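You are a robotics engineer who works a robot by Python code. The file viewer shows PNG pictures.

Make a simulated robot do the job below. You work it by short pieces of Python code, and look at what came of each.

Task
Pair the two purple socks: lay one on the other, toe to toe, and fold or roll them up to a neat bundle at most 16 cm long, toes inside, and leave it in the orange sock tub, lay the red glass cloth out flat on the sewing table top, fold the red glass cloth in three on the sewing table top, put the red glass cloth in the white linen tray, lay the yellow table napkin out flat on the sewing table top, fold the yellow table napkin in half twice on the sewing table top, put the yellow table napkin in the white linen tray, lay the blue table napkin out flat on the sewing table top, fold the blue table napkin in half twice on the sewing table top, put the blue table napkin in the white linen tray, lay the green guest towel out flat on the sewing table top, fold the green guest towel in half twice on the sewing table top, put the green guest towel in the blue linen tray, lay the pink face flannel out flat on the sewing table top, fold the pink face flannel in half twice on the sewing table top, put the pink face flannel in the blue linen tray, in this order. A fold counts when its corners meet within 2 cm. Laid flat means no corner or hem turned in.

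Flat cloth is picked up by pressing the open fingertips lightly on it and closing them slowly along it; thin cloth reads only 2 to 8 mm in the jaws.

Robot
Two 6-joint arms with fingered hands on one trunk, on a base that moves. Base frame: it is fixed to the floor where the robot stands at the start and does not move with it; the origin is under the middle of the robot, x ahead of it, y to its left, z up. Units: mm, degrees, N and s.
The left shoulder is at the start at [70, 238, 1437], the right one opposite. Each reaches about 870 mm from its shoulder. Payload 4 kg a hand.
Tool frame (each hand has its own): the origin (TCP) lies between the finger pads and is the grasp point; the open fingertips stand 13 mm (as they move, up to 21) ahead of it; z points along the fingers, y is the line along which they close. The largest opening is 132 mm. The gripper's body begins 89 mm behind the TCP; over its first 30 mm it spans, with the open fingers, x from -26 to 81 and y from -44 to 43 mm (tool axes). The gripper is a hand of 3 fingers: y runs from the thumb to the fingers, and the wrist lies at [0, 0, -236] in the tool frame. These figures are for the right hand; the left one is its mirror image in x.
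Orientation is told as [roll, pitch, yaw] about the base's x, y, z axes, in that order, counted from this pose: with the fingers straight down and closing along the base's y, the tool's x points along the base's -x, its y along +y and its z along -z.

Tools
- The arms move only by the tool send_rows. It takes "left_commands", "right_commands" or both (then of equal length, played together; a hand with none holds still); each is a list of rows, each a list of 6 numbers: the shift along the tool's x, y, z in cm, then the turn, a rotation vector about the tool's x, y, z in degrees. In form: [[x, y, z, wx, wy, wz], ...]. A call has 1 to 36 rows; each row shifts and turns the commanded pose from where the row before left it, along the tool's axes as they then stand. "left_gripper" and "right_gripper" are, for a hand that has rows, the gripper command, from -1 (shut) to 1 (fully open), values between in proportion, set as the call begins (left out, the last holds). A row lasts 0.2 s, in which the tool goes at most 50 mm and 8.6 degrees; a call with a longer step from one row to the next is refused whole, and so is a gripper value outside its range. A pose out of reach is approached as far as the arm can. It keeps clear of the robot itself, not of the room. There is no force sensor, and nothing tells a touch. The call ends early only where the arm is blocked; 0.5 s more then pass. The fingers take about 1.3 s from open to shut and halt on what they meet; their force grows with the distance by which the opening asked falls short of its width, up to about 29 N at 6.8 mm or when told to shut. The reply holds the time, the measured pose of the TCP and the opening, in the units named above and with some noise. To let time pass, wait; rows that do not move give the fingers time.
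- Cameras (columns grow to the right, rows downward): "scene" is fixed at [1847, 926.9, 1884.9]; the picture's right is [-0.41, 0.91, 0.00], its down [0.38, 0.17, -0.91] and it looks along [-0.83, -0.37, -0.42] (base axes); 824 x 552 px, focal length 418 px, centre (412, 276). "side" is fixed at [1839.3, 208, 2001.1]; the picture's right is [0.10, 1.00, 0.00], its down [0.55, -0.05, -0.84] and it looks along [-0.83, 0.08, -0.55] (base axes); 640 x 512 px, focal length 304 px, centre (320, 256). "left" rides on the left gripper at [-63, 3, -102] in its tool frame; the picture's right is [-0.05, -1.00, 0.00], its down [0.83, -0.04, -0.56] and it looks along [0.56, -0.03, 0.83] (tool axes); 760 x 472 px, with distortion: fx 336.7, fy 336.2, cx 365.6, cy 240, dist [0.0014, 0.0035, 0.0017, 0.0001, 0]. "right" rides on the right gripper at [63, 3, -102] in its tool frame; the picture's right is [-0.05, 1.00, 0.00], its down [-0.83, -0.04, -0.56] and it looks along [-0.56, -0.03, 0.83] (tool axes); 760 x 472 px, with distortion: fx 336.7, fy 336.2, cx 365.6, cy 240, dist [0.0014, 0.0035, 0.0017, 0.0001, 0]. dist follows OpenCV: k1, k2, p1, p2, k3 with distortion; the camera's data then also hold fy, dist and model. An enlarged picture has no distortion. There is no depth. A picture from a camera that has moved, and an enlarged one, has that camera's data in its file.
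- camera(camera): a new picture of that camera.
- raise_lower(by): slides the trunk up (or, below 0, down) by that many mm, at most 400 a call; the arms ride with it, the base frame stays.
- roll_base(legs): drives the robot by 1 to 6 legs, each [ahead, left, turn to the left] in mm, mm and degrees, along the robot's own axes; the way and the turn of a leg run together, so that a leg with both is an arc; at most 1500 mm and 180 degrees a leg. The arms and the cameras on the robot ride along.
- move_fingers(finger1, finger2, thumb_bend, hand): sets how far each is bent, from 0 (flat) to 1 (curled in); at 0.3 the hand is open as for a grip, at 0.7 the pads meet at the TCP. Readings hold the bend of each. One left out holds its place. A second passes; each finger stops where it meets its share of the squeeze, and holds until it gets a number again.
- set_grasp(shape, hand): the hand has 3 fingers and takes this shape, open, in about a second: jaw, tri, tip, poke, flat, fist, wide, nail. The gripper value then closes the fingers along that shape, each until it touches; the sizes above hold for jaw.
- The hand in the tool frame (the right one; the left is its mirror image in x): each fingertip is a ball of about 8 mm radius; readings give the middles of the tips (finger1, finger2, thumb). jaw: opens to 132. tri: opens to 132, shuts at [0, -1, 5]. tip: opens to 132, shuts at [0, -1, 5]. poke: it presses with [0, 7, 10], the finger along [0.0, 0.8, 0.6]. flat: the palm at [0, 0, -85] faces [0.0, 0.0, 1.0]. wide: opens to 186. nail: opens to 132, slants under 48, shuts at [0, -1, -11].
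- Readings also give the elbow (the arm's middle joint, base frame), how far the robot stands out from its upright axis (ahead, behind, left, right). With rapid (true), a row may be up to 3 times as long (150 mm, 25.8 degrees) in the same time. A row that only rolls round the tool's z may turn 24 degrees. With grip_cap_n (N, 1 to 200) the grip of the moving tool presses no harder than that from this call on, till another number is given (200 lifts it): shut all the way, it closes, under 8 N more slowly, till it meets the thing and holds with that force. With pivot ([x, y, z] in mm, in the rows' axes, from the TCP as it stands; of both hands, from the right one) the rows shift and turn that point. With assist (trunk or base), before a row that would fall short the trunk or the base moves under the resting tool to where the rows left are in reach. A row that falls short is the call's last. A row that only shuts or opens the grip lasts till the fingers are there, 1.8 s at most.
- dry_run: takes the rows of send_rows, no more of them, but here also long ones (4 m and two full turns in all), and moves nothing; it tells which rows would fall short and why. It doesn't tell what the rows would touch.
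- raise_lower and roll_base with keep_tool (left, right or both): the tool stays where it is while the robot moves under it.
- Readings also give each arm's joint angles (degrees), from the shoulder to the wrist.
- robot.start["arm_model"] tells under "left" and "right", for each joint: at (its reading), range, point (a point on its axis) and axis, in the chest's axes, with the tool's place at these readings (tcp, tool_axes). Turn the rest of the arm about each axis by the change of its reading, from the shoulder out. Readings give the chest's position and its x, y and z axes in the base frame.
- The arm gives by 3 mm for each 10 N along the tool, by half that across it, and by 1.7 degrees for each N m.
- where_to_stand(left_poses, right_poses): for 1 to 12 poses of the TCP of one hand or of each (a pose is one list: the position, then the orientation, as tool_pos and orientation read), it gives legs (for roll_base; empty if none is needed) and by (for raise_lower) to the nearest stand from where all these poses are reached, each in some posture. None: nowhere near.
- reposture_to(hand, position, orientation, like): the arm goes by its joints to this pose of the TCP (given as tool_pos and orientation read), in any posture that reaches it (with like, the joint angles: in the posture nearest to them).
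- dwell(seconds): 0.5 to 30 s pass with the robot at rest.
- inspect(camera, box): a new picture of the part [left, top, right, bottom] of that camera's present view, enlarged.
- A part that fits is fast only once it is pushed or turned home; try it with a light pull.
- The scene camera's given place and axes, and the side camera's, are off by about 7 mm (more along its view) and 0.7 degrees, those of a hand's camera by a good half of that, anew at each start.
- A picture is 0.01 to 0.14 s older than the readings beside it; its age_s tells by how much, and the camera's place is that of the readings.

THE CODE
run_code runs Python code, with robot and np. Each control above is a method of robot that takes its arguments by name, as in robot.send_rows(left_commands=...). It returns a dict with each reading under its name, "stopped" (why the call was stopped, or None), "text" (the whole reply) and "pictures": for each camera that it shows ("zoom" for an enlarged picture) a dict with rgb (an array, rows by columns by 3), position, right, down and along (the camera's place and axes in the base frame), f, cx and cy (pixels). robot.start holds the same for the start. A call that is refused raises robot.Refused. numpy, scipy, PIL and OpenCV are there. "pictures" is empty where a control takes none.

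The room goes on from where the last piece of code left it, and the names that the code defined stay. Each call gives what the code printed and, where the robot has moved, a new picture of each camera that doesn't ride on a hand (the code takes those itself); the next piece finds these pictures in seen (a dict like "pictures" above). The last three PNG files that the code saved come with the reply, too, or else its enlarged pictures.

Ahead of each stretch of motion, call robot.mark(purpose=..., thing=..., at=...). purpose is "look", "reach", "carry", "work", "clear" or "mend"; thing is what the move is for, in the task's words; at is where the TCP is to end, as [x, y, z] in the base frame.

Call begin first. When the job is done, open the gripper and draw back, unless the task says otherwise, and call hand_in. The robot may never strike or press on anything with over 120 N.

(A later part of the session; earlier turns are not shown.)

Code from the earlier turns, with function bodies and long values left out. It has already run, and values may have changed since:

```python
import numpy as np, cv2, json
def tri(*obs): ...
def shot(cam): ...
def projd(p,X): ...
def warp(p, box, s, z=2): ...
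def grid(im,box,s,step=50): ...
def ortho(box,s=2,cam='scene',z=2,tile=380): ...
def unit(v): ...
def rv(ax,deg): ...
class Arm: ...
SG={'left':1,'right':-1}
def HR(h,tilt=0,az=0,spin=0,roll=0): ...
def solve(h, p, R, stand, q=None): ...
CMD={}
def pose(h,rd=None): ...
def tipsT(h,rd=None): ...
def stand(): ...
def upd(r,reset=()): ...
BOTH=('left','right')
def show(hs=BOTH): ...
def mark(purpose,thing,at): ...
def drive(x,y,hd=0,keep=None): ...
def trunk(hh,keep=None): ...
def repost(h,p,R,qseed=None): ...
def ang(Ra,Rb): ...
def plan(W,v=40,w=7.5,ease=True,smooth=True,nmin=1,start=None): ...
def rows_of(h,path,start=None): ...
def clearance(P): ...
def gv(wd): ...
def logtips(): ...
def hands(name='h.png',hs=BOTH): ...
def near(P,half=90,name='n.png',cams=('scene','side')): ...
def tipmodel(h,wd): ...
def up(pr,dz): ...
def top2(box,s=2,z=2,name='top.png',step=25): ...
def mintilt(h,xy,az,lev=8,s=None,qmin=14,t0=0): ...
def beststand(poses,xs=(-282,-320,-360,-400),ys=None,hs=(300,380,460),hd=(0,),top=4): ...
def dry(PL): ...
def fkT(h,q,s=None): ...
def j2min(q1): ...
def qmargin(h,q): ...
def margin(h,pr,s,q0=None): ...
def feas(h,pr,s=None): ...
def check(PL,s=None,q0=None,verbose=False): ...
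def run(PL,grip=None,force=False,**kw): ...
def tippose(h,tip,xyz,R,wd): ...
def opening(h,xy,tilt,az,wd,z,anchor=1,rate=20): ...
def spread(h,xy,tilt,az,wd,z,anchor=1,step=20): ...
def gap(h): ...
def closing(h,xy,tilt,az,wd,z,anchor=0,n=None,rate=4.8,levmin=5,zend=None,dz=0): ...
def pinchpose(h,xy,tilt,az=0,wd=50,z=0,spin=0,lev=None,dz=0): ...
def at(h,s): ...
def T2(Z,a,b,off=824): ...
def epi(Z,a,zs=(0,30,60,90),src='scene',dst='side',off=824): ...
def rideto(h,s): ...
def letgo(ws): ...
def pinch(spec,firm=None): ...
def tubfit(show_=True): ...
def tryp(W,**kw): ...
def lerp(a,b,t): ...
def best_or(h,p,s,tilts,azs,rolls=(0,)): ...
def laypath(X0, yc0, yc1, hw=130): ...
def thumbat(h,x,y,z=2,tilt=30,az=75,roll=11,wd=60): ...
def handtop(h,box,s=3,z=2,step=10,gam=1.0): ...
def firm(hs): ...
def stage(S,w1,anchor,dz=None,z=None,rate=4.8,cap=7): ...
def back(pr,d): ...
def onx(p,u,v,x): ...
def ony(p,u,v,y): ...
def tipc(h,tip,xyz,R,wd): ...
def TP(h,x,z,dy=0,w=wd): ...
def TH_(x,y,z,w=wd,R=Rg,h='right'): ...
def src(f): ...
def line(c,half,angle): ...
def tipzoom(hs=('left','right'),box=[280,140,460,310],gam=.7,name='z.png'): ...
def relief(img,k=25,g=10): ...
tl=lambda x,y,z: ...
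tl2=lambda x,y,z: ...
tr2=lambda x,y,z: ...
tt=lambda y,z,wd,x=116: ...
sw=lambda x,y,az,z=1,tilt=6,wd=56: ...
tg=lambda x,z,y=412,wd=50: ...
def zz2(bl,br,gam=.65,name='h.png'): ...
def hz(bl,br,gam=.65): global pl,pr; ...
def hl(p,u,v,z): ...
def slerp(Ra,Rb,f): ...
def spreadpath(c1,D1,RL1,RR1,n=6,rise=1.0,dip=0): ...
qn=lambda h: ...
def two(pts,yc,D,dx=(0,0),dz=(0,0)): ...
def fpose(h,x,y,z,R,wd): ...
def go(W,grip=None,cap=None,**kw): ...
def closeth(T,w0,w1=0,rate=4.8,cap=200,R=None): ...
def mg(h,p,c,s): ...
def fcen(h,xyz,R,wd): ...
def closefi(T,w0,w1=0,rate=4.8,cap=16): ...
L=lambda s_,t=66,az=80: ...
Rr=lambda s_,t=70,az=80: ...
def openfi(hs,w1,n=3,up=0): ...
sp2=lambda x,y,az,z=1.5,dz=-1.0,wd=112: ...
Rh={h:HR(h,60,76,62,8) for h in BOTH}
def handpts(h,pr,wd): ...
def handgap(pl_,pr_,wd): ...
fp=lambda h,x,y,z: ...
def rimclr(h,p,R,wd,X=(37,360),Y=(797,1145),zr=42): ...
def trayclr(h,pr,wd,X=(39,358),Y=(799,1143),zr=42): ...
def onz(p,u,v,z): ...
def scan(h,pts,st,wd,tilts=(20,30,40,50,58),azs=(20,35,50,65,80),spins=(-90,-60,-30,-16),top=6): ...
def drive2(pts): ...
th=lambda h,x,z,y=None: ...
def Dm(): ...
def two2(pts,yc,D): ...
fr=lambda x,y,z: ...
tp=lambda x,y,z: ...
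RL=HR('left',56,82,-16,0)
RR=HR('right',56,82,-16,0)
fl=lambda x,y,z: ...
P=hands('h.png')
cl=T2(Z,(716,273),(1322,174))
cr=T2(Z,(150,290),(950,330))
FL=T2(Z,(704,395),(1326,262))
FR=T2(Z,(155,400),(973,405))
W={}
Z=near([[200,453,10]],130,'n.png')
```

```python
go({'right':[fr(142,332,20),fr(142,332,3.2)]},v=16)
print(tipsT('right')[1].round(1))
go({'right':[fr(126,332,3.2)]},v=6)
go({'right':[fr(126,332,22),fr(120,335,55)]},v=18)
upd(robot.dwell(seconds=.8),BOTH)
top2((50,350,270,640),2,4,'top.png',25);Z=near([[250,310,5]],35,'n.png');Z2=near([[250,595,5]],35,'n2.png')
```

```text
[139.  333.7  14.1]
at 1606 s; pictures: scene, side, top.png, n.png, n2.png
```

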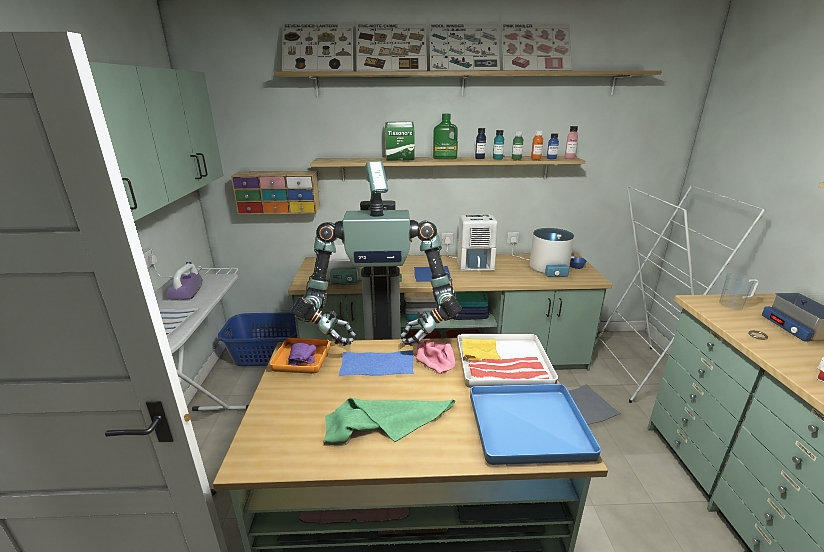

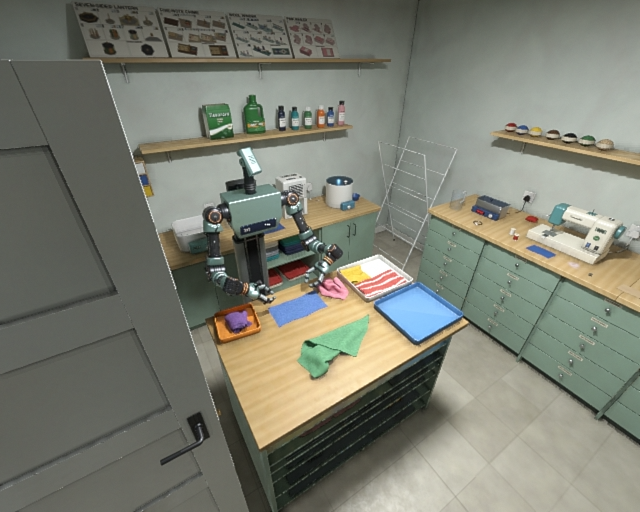

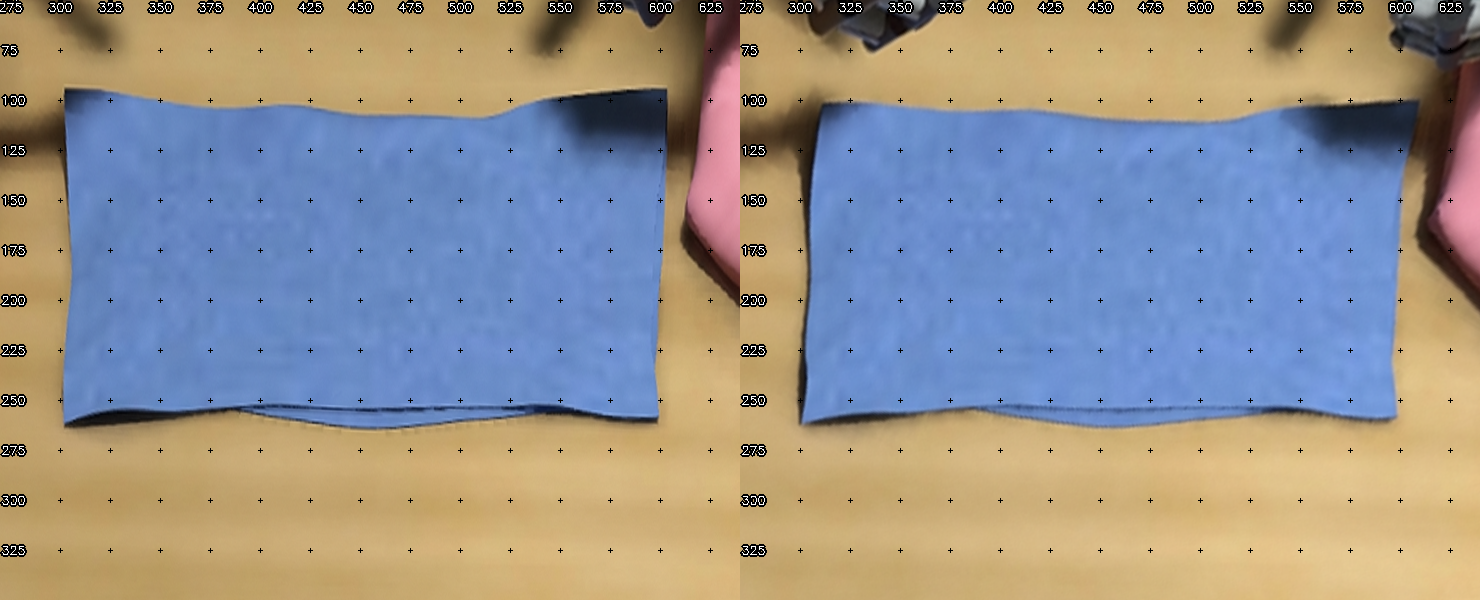

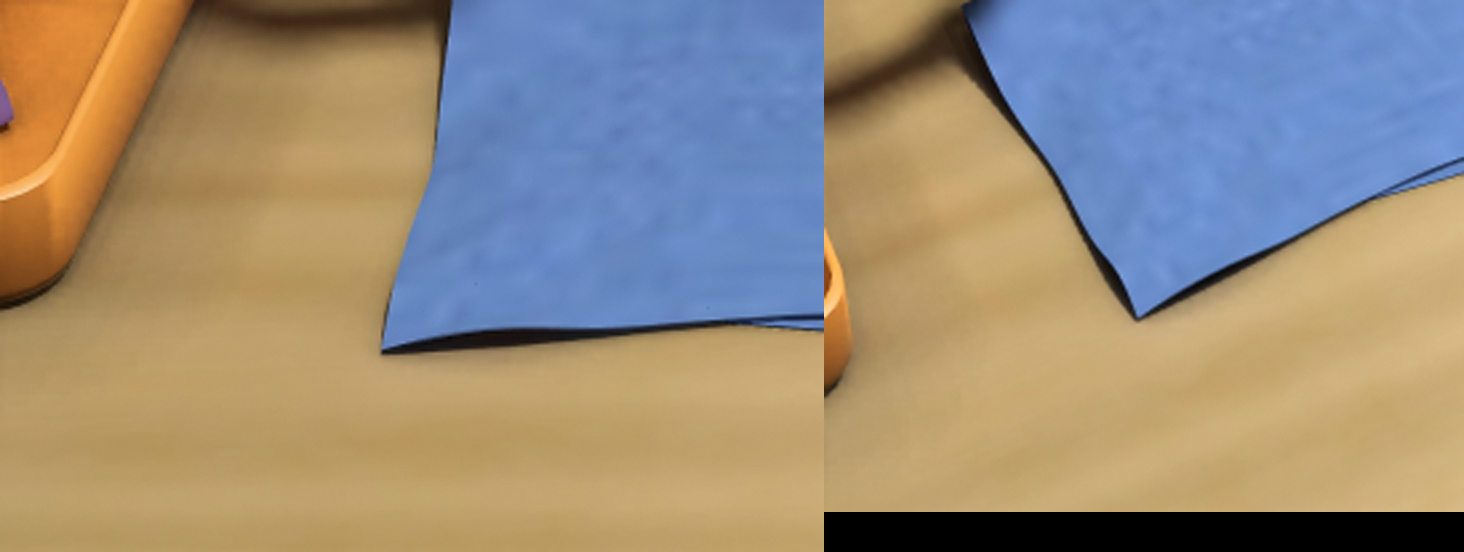

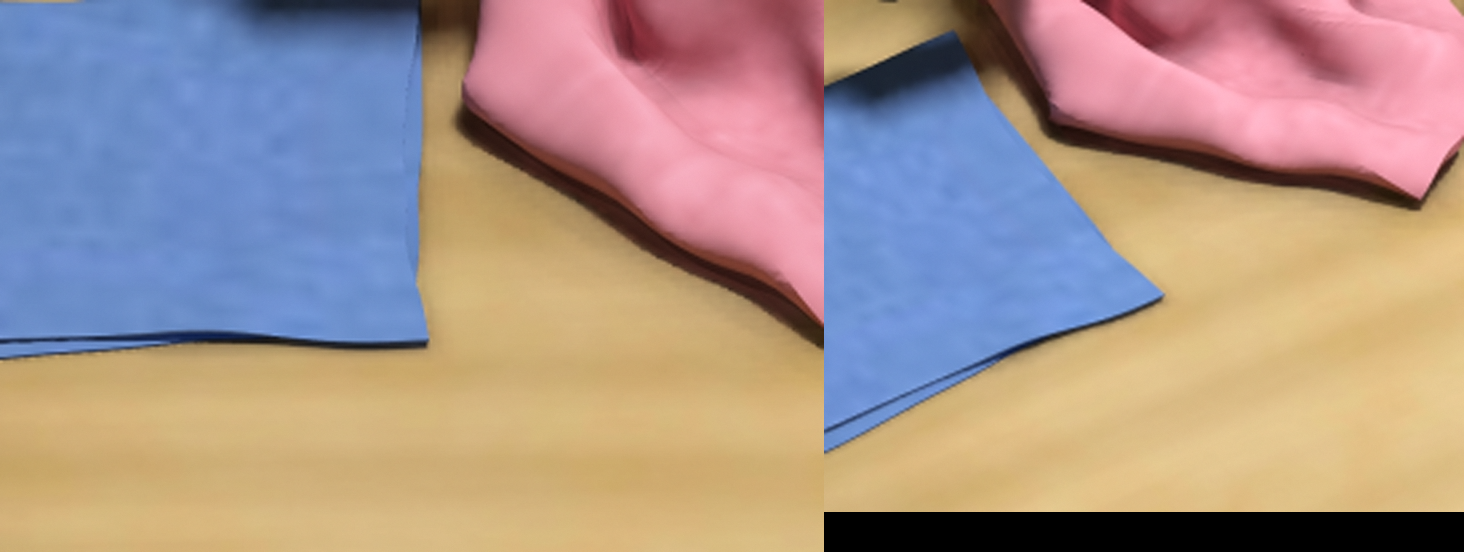

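```python
go({'right':[fr(134,328,18),fr(134,328,3.2)]},v=16)
go({'right':[fr(125,332,3.2)]},v=5)
go({'right':[fr(127,334,22),fr(200,345,45)]},v=22)
upd(robot.dwell(seconds=.8),BOTH)
top2((50,350,270,640),2,4,'top.png',25)
st=stand()
def swpts(c0,c1,a,b,n=6,ang=90):
    out={'left':[],'right':[]}
    for f in np.linspace(0,1,n+1):
        t=-np.radians(ang)*f;M=np.array([[np.cos(t),-np.sin(t)],[np.sin(t),np.cos(t)]]);c=np.array(c0)+(np.array(c1)-np.array(c0))*min(1,2*f)
        out['right'].append(c+M@[b,-a]);out['left'].append(c+M@[-b,a])
    return out
S=swpts((182,450),(182,440),100,45)
for h in BOTH:
    pts=[(p[0],p[1],0) for p in S[h]]+[(S[h][-1][0]-70,S[h][-1][1],0)]
    print(h,np.round(pts)[:,:2].tolist(),scan(h,pts,st,20,tilts=(56,62,66),azs=(76,82,90),spins=(-16,),top=4))
```

```text
left [[137.0, 550.0], [164.0, 555.0], [193.0, 552.0], [221.0, 543.0], [246.0, 529.0], [267.0, 509.0], [282.0, 485.0], [212.0, 485.0]] [(21, 62, 76, -16), (20, 56, 76, -16), (17, 66, 76, -16), (16, 56, 82, -16)]
right [[227.0, 350.0], [200.0, 338.0], [171.0, 334.0], [143.0, 337.0], [118.0, 351.0], [97.0, 371.0], [82.0, 395.0], [12.0, 395.0]] [(19, 62, 90, -16), (19, 62, 82, -16), (17, 66, 90, -16), (17, 66, 82, -16)]
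at 1611 s; pictures: scene, side, top.png
```

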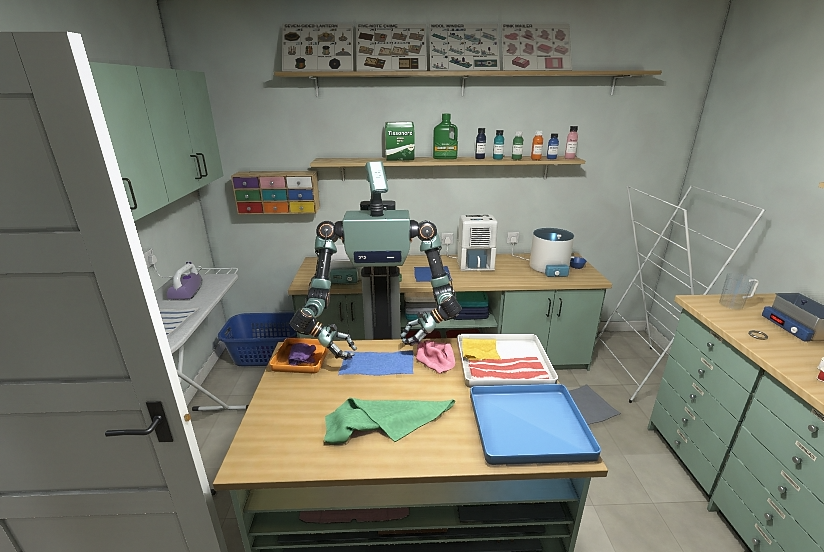

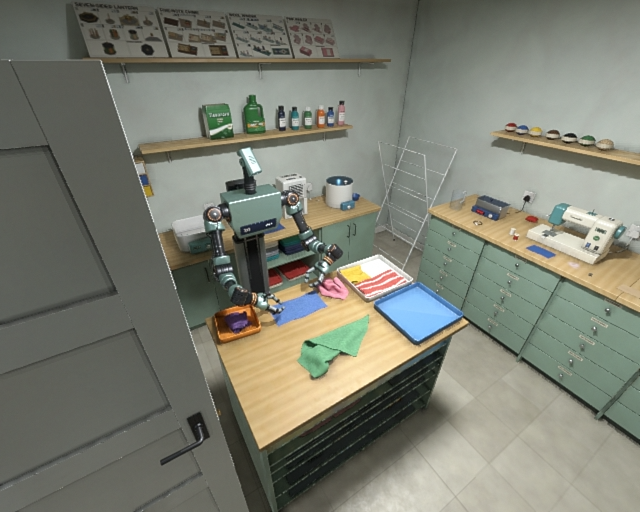

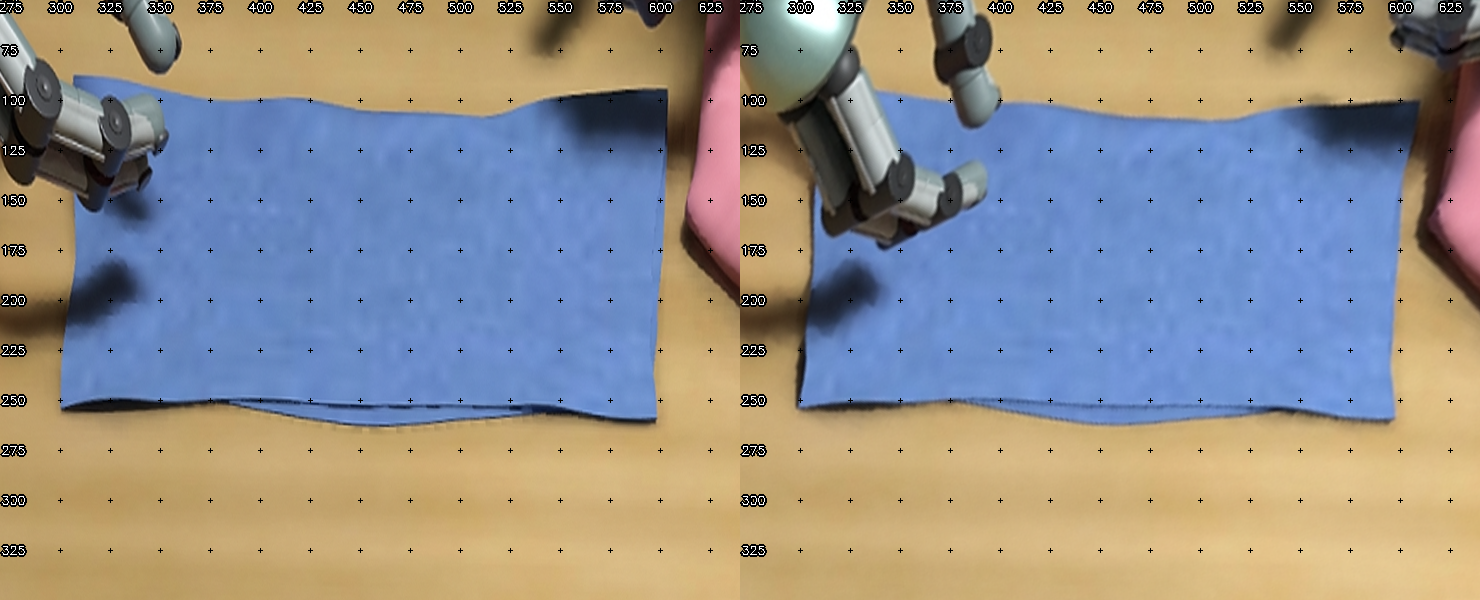

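```python
RL=HR('left',60,76,-16,0);RR=HR('right',62,85,-16,0)
S=swpts((180,450),(184,440),100,42)
mark('work','blue table napkin',fr(*S['right'][-1],0)[0])
go({'left':[fl(*S['left'][0],22),fl(*S['left'][0],0)],'right':[fr(*S['right'][0],22),fr(*S['right'][0],0)]},v=16)
print(tipsT('left')[1].round(1),tipsT('right')[1].round(1))
go({'left':[fl(*p,0) for p in S['left'][1:]],'right':[fr(*p,0) for p in S['right'][1:]]},v=14)
print(tipsT('left')[1].round(1),tipsT('right')[1].round(1))
top2((-20,380,270,640),1.8,4,'top.png',25);P=hands('h.png')
```

```text
[136.8 550.8   9.9] [220.8 351.1   9.3]
[285.1 482.9  10.1] [ 83.8 397.4   9.1]
at 1616 s; pictures: scene, side, top.png, h.png
```

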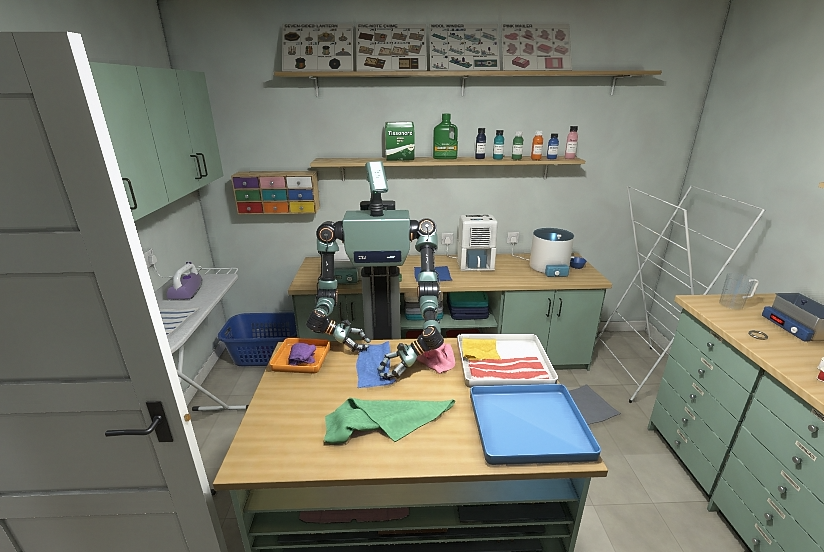

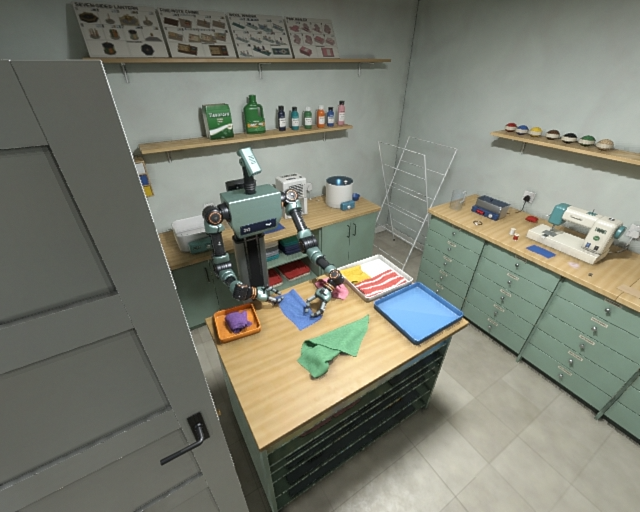

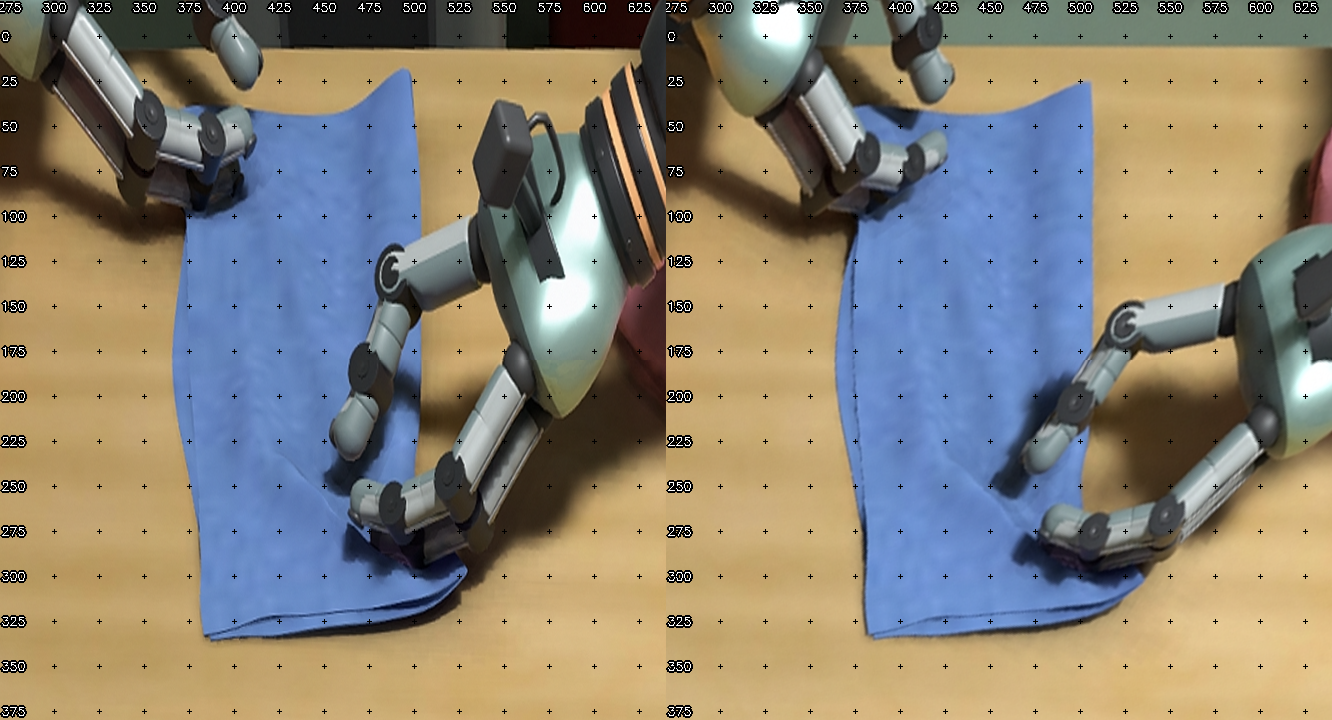

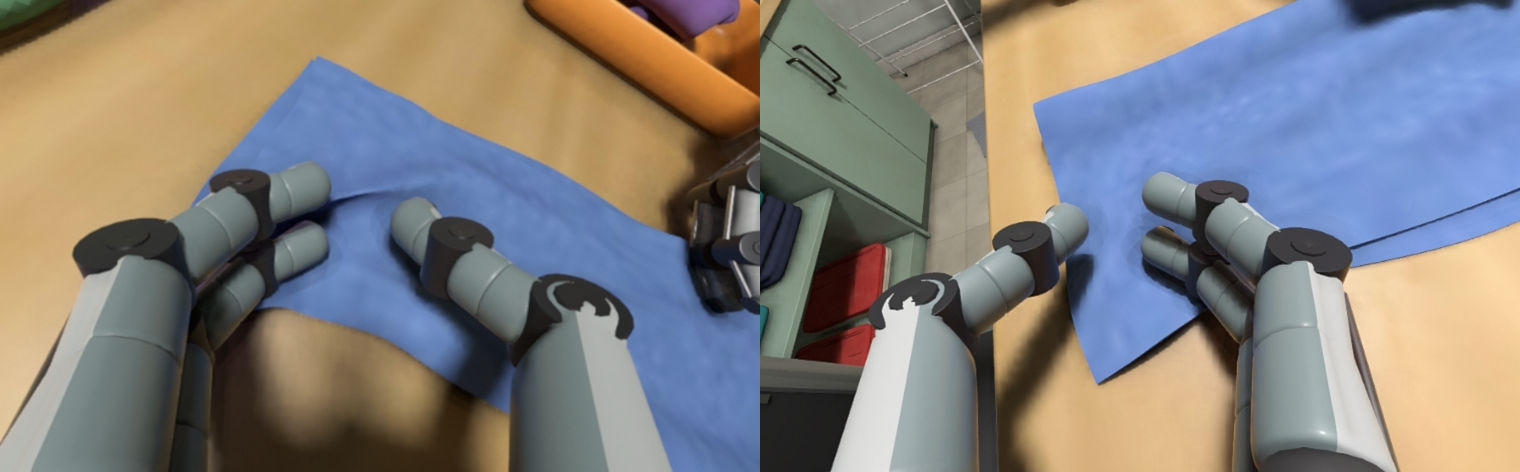

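```python
RL2=HR('left',62,85,-16,0)
p0,R0=CMD['left'];RL=RL2
go({'left':[(p0+[0,0,26],R0),fl(180,500,55),fl(90,495,45)]},v=24)
top2((-20,380,270,640),1.8,4,'top.png',25);P=hands('h.png');Z=near([[180,440,10]],140,'n.png')
```

```text
at 1619 s; pictures: scene, side, top.png, h.png, n.png
```

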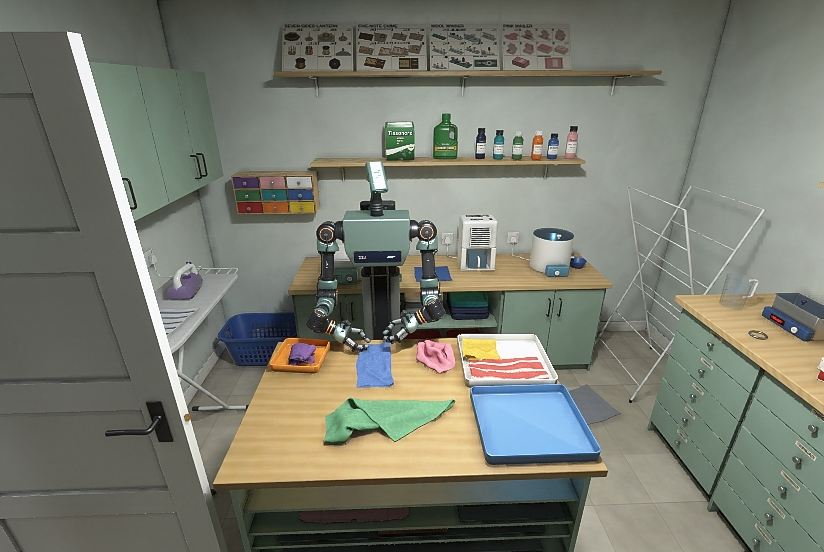

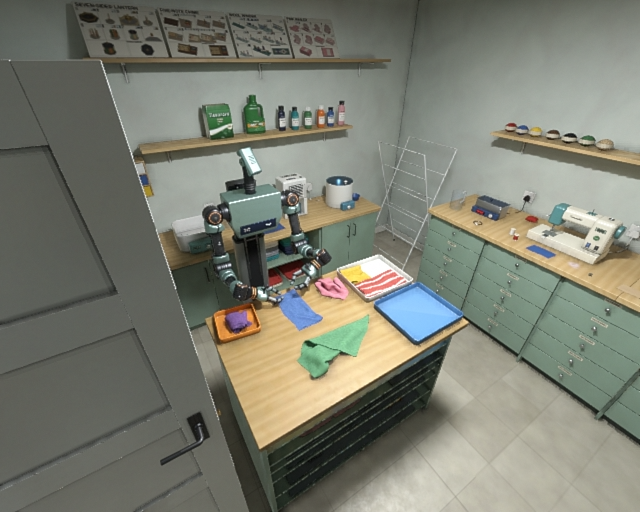

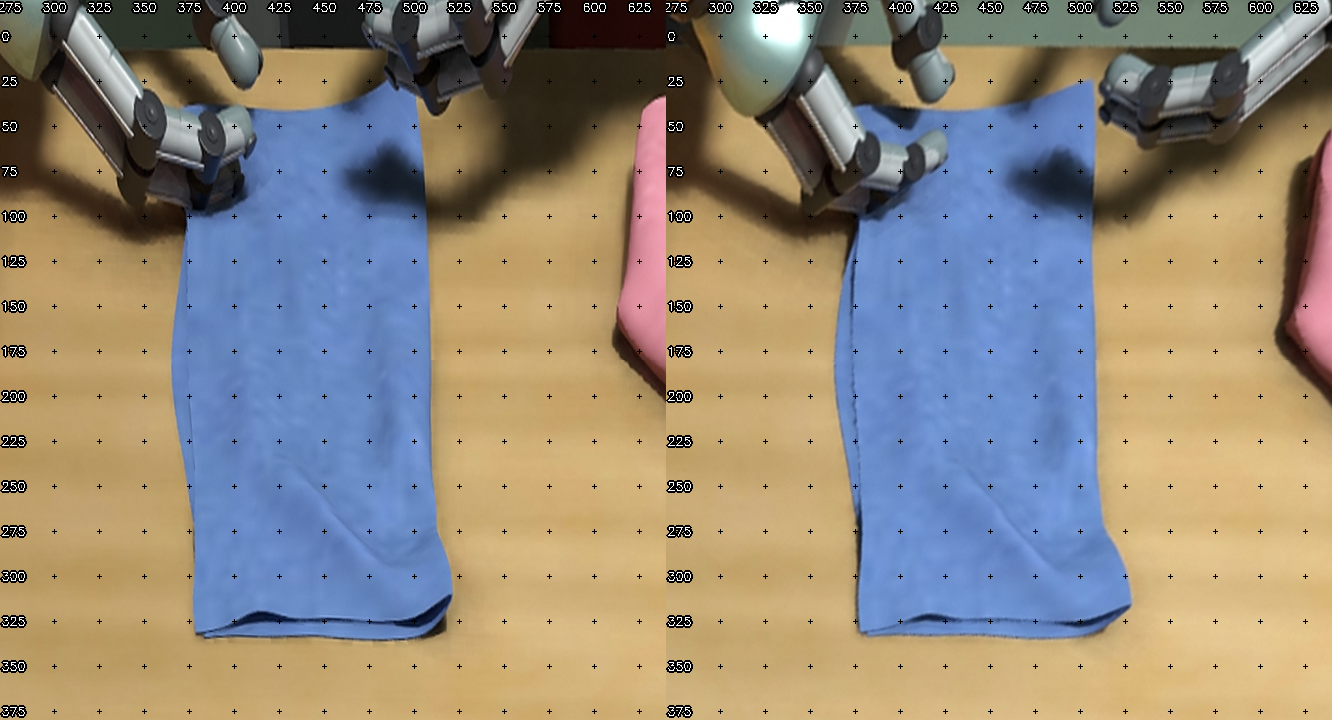

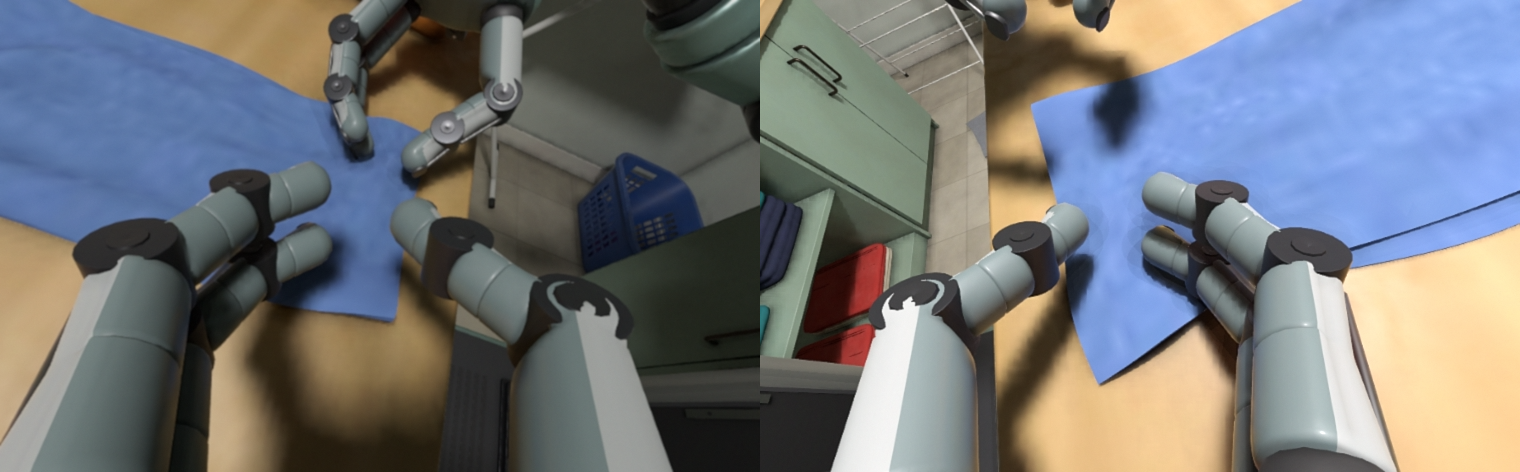

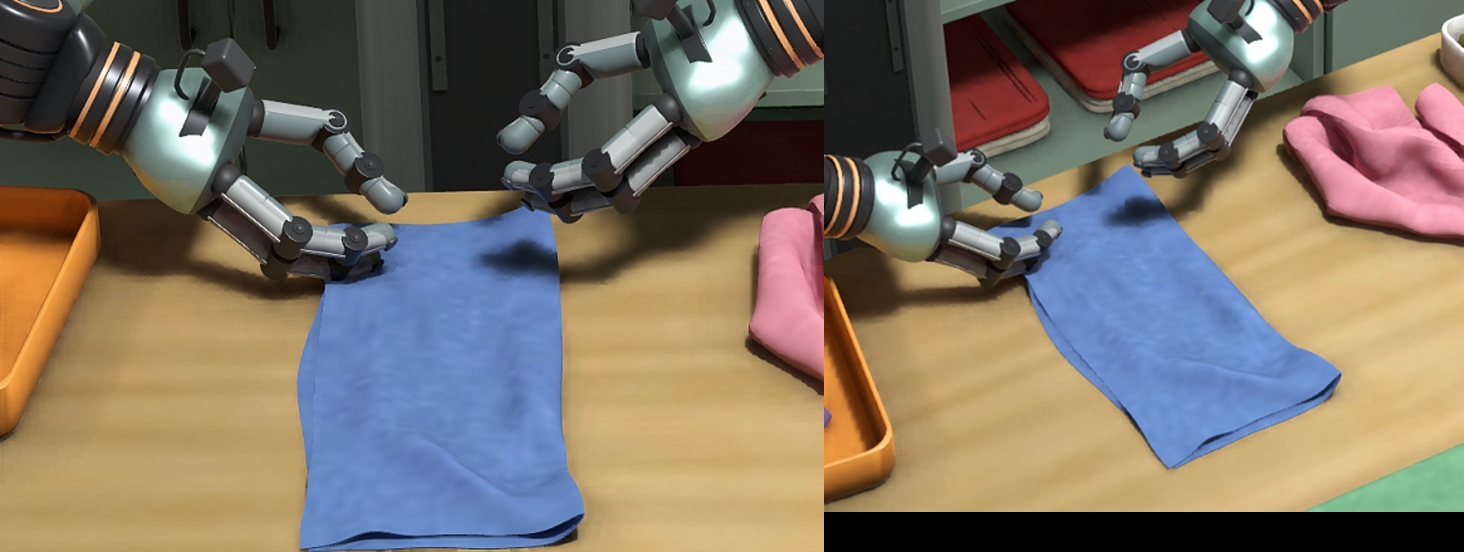

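```python
go({'left':[fl(84,478,16),fl(84,478,0)]},v=14)
go({'left':[fl(54,488,0),fl(13,489,0)],'right':[fr(52,408,0),fr(9,409,0)]},v=12)
go({'left':[fl(13,489,18),fl(-5,498,45)],'right':[fr(9,409,18),fr(-5,398,45)]},v=18)
top2((-50,330,270,640),1.8,4,'top.png',25);P=hands('h.png')
```

```text
at 1624 s; pictures: scene, side, top.png, h.png
```

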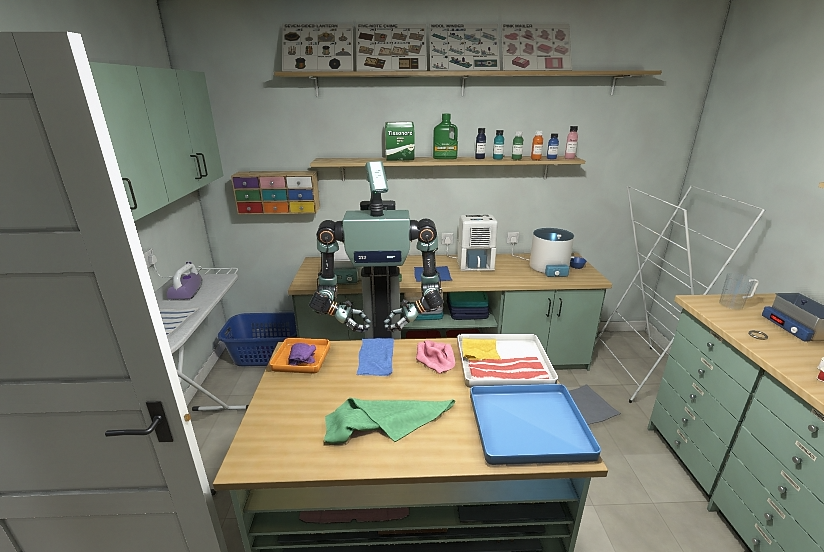

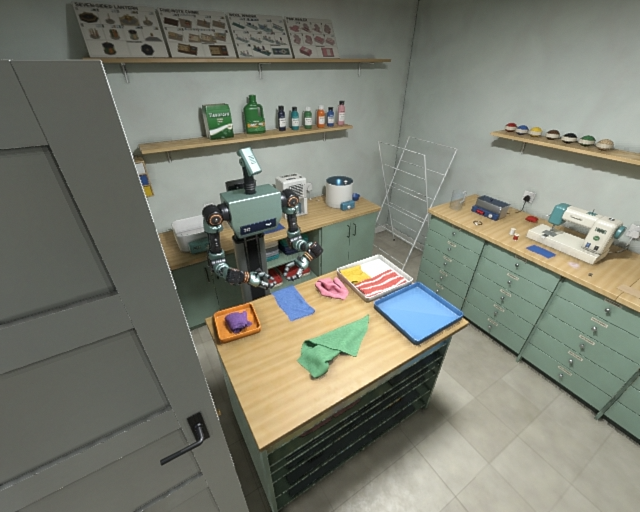

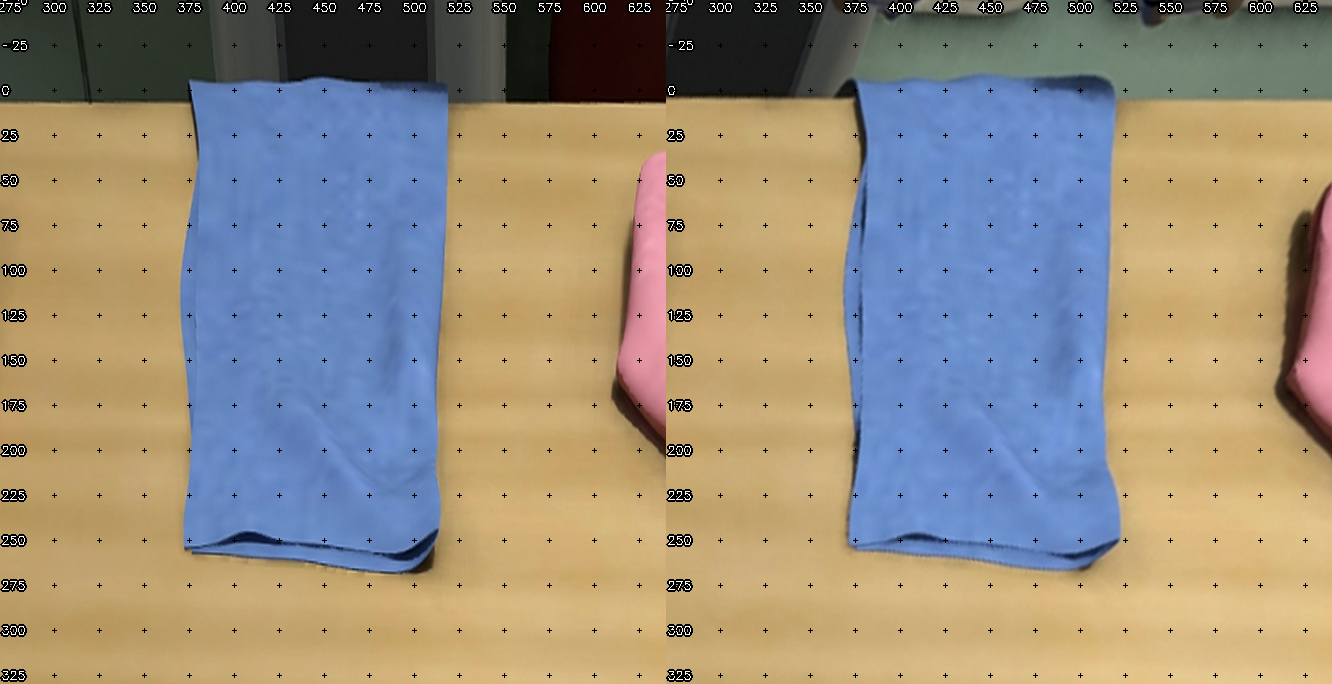

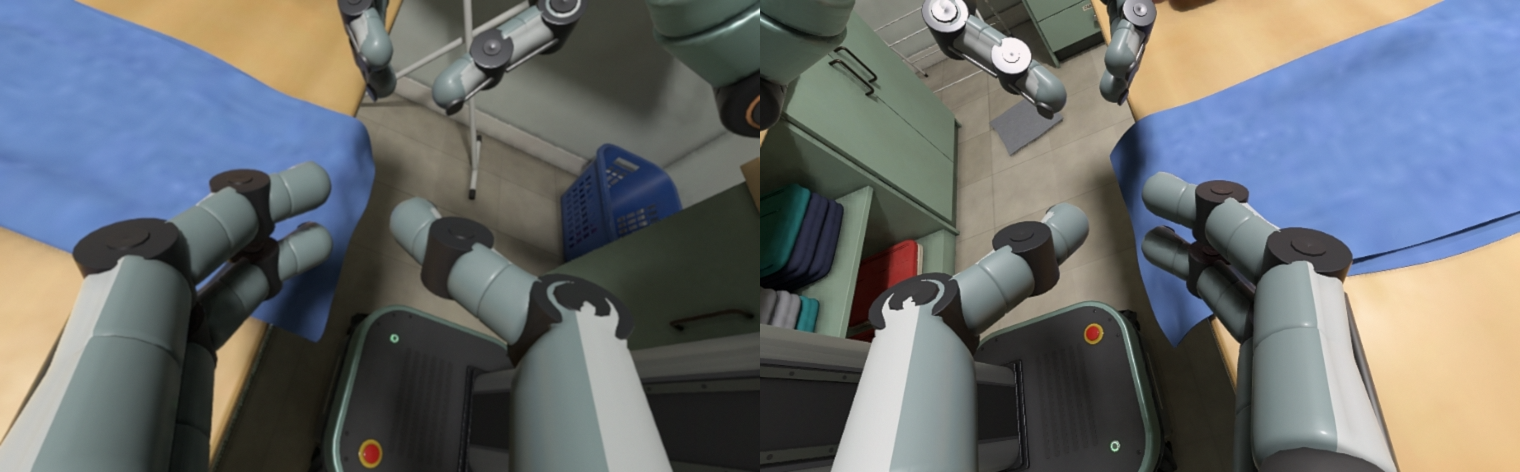

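```python
Y={'left':499,'right':397};wd=70
for bx in (-405,-430):
    s=(bx,447,0,403);print(bx,[min(mg(h,(x,448+SG[h]*52,z),c,s) for h in BOTH) for x,z,c in ((-55,40,(60,76,62,8)),(-40,-5,(60,76,62,8)),(-12,4,(60,76,62,8)),(55,110,(60,80,16,2)),(150,116,(60,80,-34,0)),(232,28,(58,77,-80,0)))])
Rh2={h:HR(h,64,80,62,8) for h in BOTH}
s=stand();print([min(mg(h,(x,448+SG[h]*52,z),c,s) for h in BOTH) for x,z,c in ((-55,40,(64,80,62,8)),(-40,-5,(64,80,62,8)),(-12,4,(64,80,62,8)),(55,110,(64,84,16,2)),(150,116,(62,84,-34,0)),(232,28,(58,77,-80,0)))])
```

```text
-405 [9, 15, 16, 18, 20, 29]
-430 [11, 17, 19, 20, 21, 23]
[12, 17, 19, 20, 19, 29]
at 1624 s; pictures: none, as the robot has not moved
```

```python
mark('reach','blue table napkin',[-12,499,4])
W={h:[(CMD[h][0]+[-22,SG[h]*8,4],slerp(CMD[h][1],Rh[h],.35)),th(h,-72,10),th(h,-66,-10),th(h,-58,-30),th(h,-42,-48),th(h,-22,-50),th(h,-9,-44)] for h in BOTH}
go(W,grip={h:wd for h in BOTH},v=22)
P=hands('h.png')
hz((250,150,470,380),(290,150,510,380))
```

```text
at 1628 s; pictures: scene, side, h.png
```

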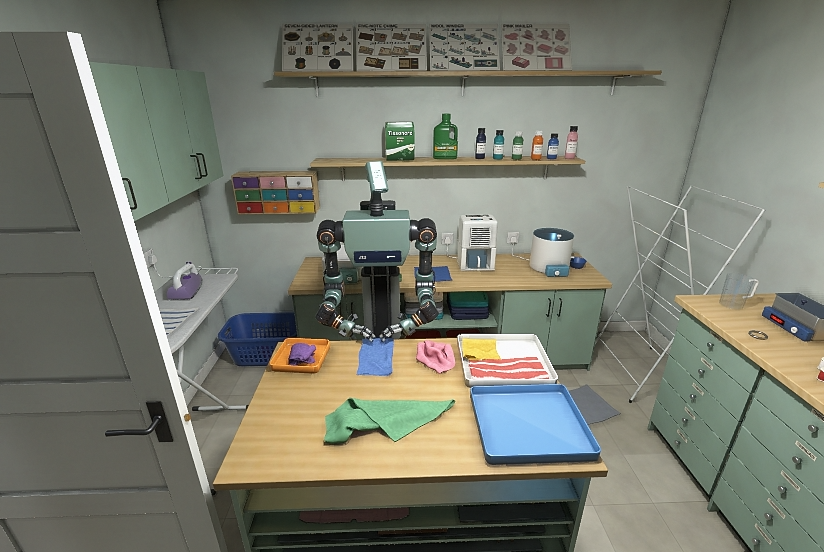

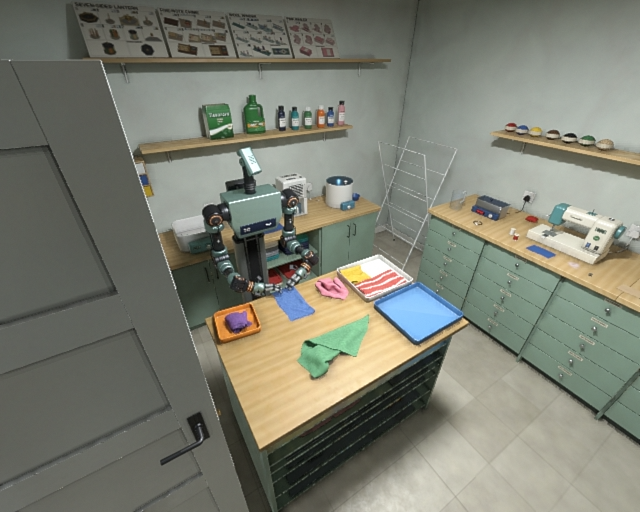

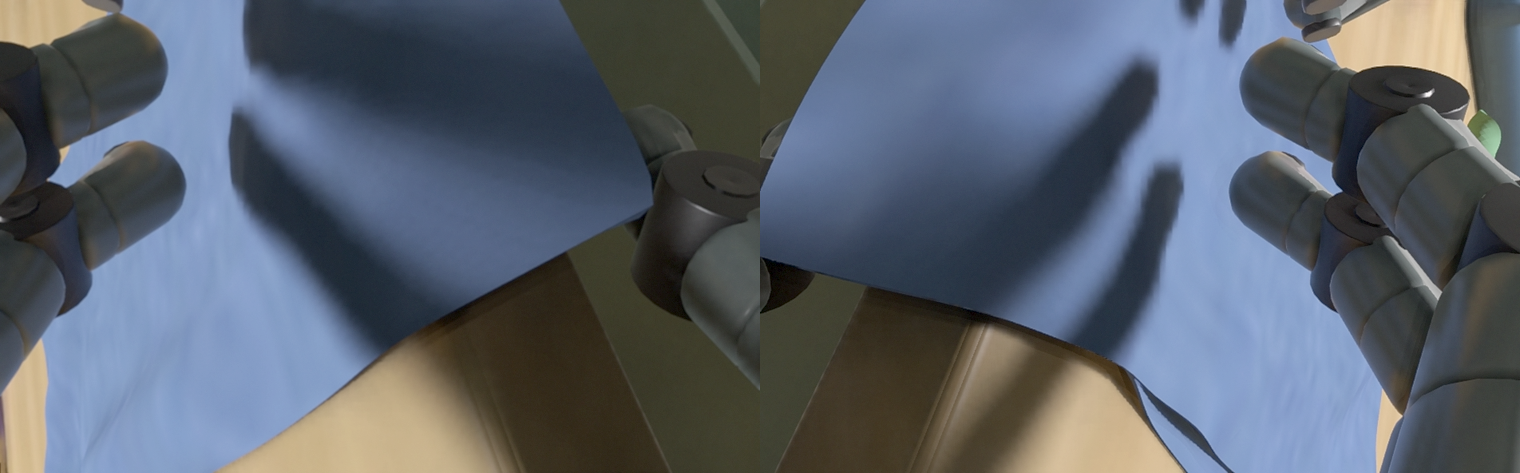

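```python
W={h:[th(h,-8.5,-28),th(h,-11,-14),th(h,-13,-6)] for h in BOTH}
go(W,v=11)
closeth({h:[-14,Y[h],-4] for h in BOTH},wd,cap=16)
yc=448;D=104
mark('work','blue table napkin',[228,yc,28])
go(two([(-9,36,(60,76,56,8)),(16,76,(62,80,38,5))],yc,D),v=16);print(gap('left'),gap('right'))
P=hands('h.png');Z=near([[60,yc,40]],110,'n.png')
```

```text
{'left': array([16.4, 20.8]), 'right': array([12.2, 17.4])}
[10.7 11.9] [12.4 13.6]
at 1635 s; pictures: scene, side, h.png, n.png
```

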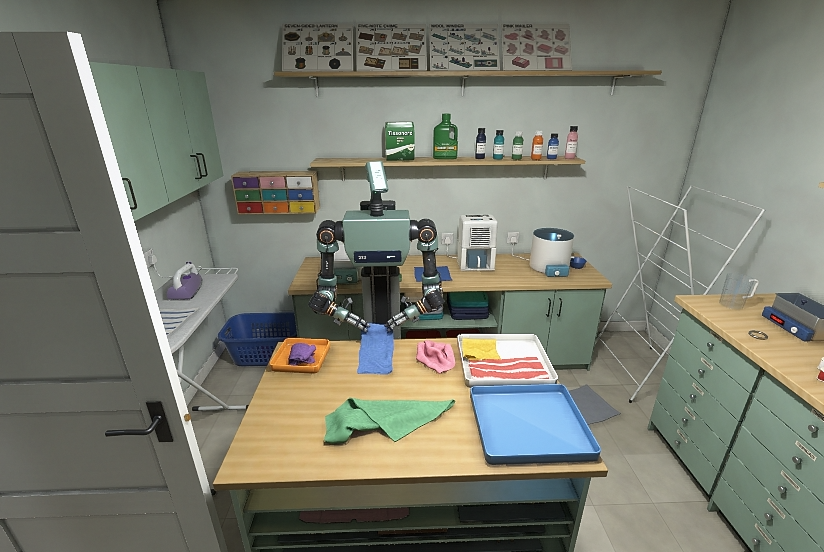

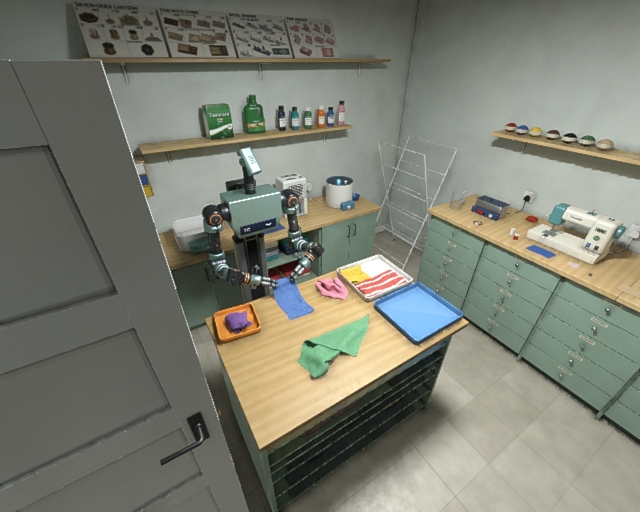

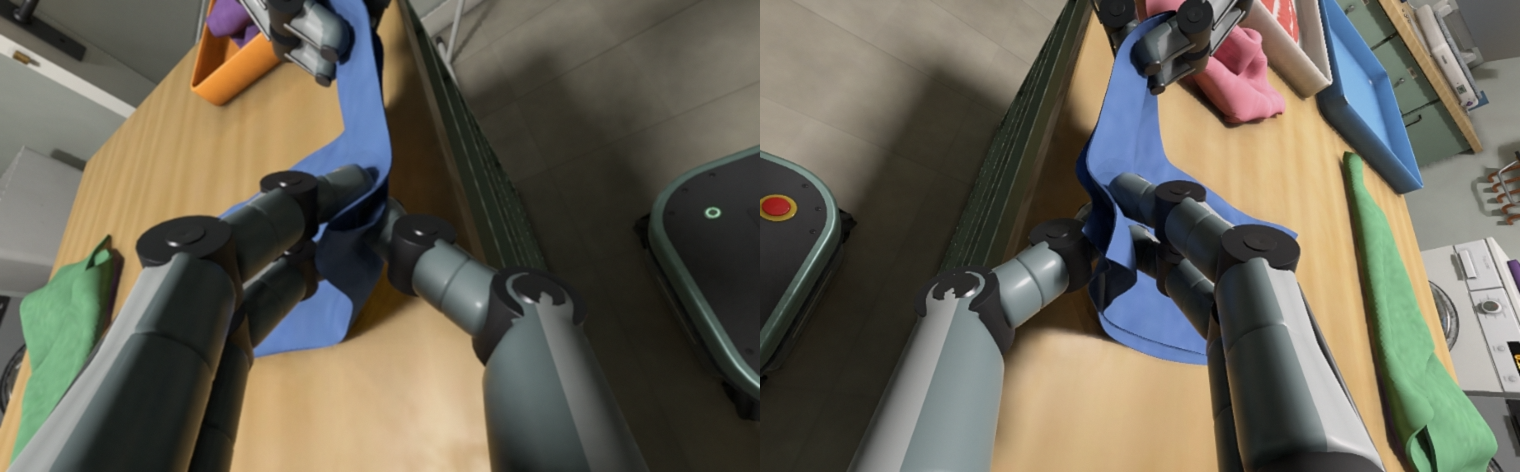

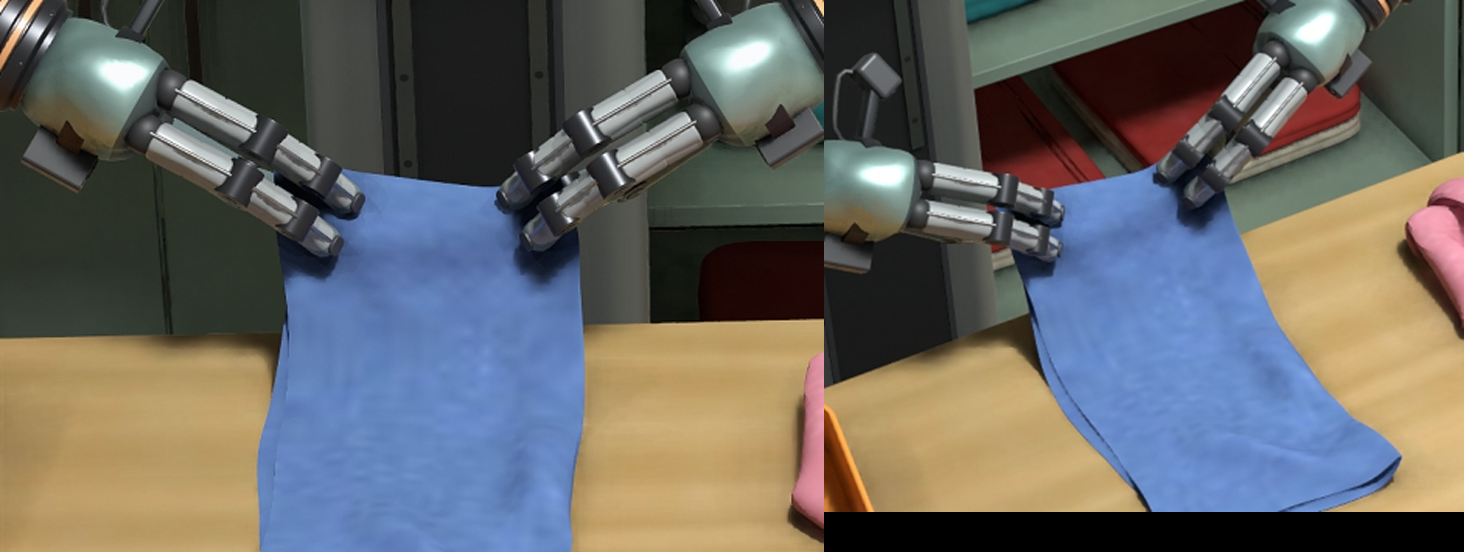

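```python
go(two([(55,108,(62,82,16,2)),(105,120,(62,83,-10,0)),(152,112,(62,82,-34,0)),(192,84,(60,79,-54,0)),(212,52,(59,78,-70,0))],446,D),v=22)
print(D-Dm(),gap('left'),gap('right'))
top2((50,330,320,580),2.6,4,'top.png',25);P=hands('h.png');Z=near([[220,446,25]],80,'n.png')
```

```text
2.9549322446817996 [11.3 12.5] [11.4 13.6]
at 1639 s; pictures: scene, side, top.png, h.png, n.png
```

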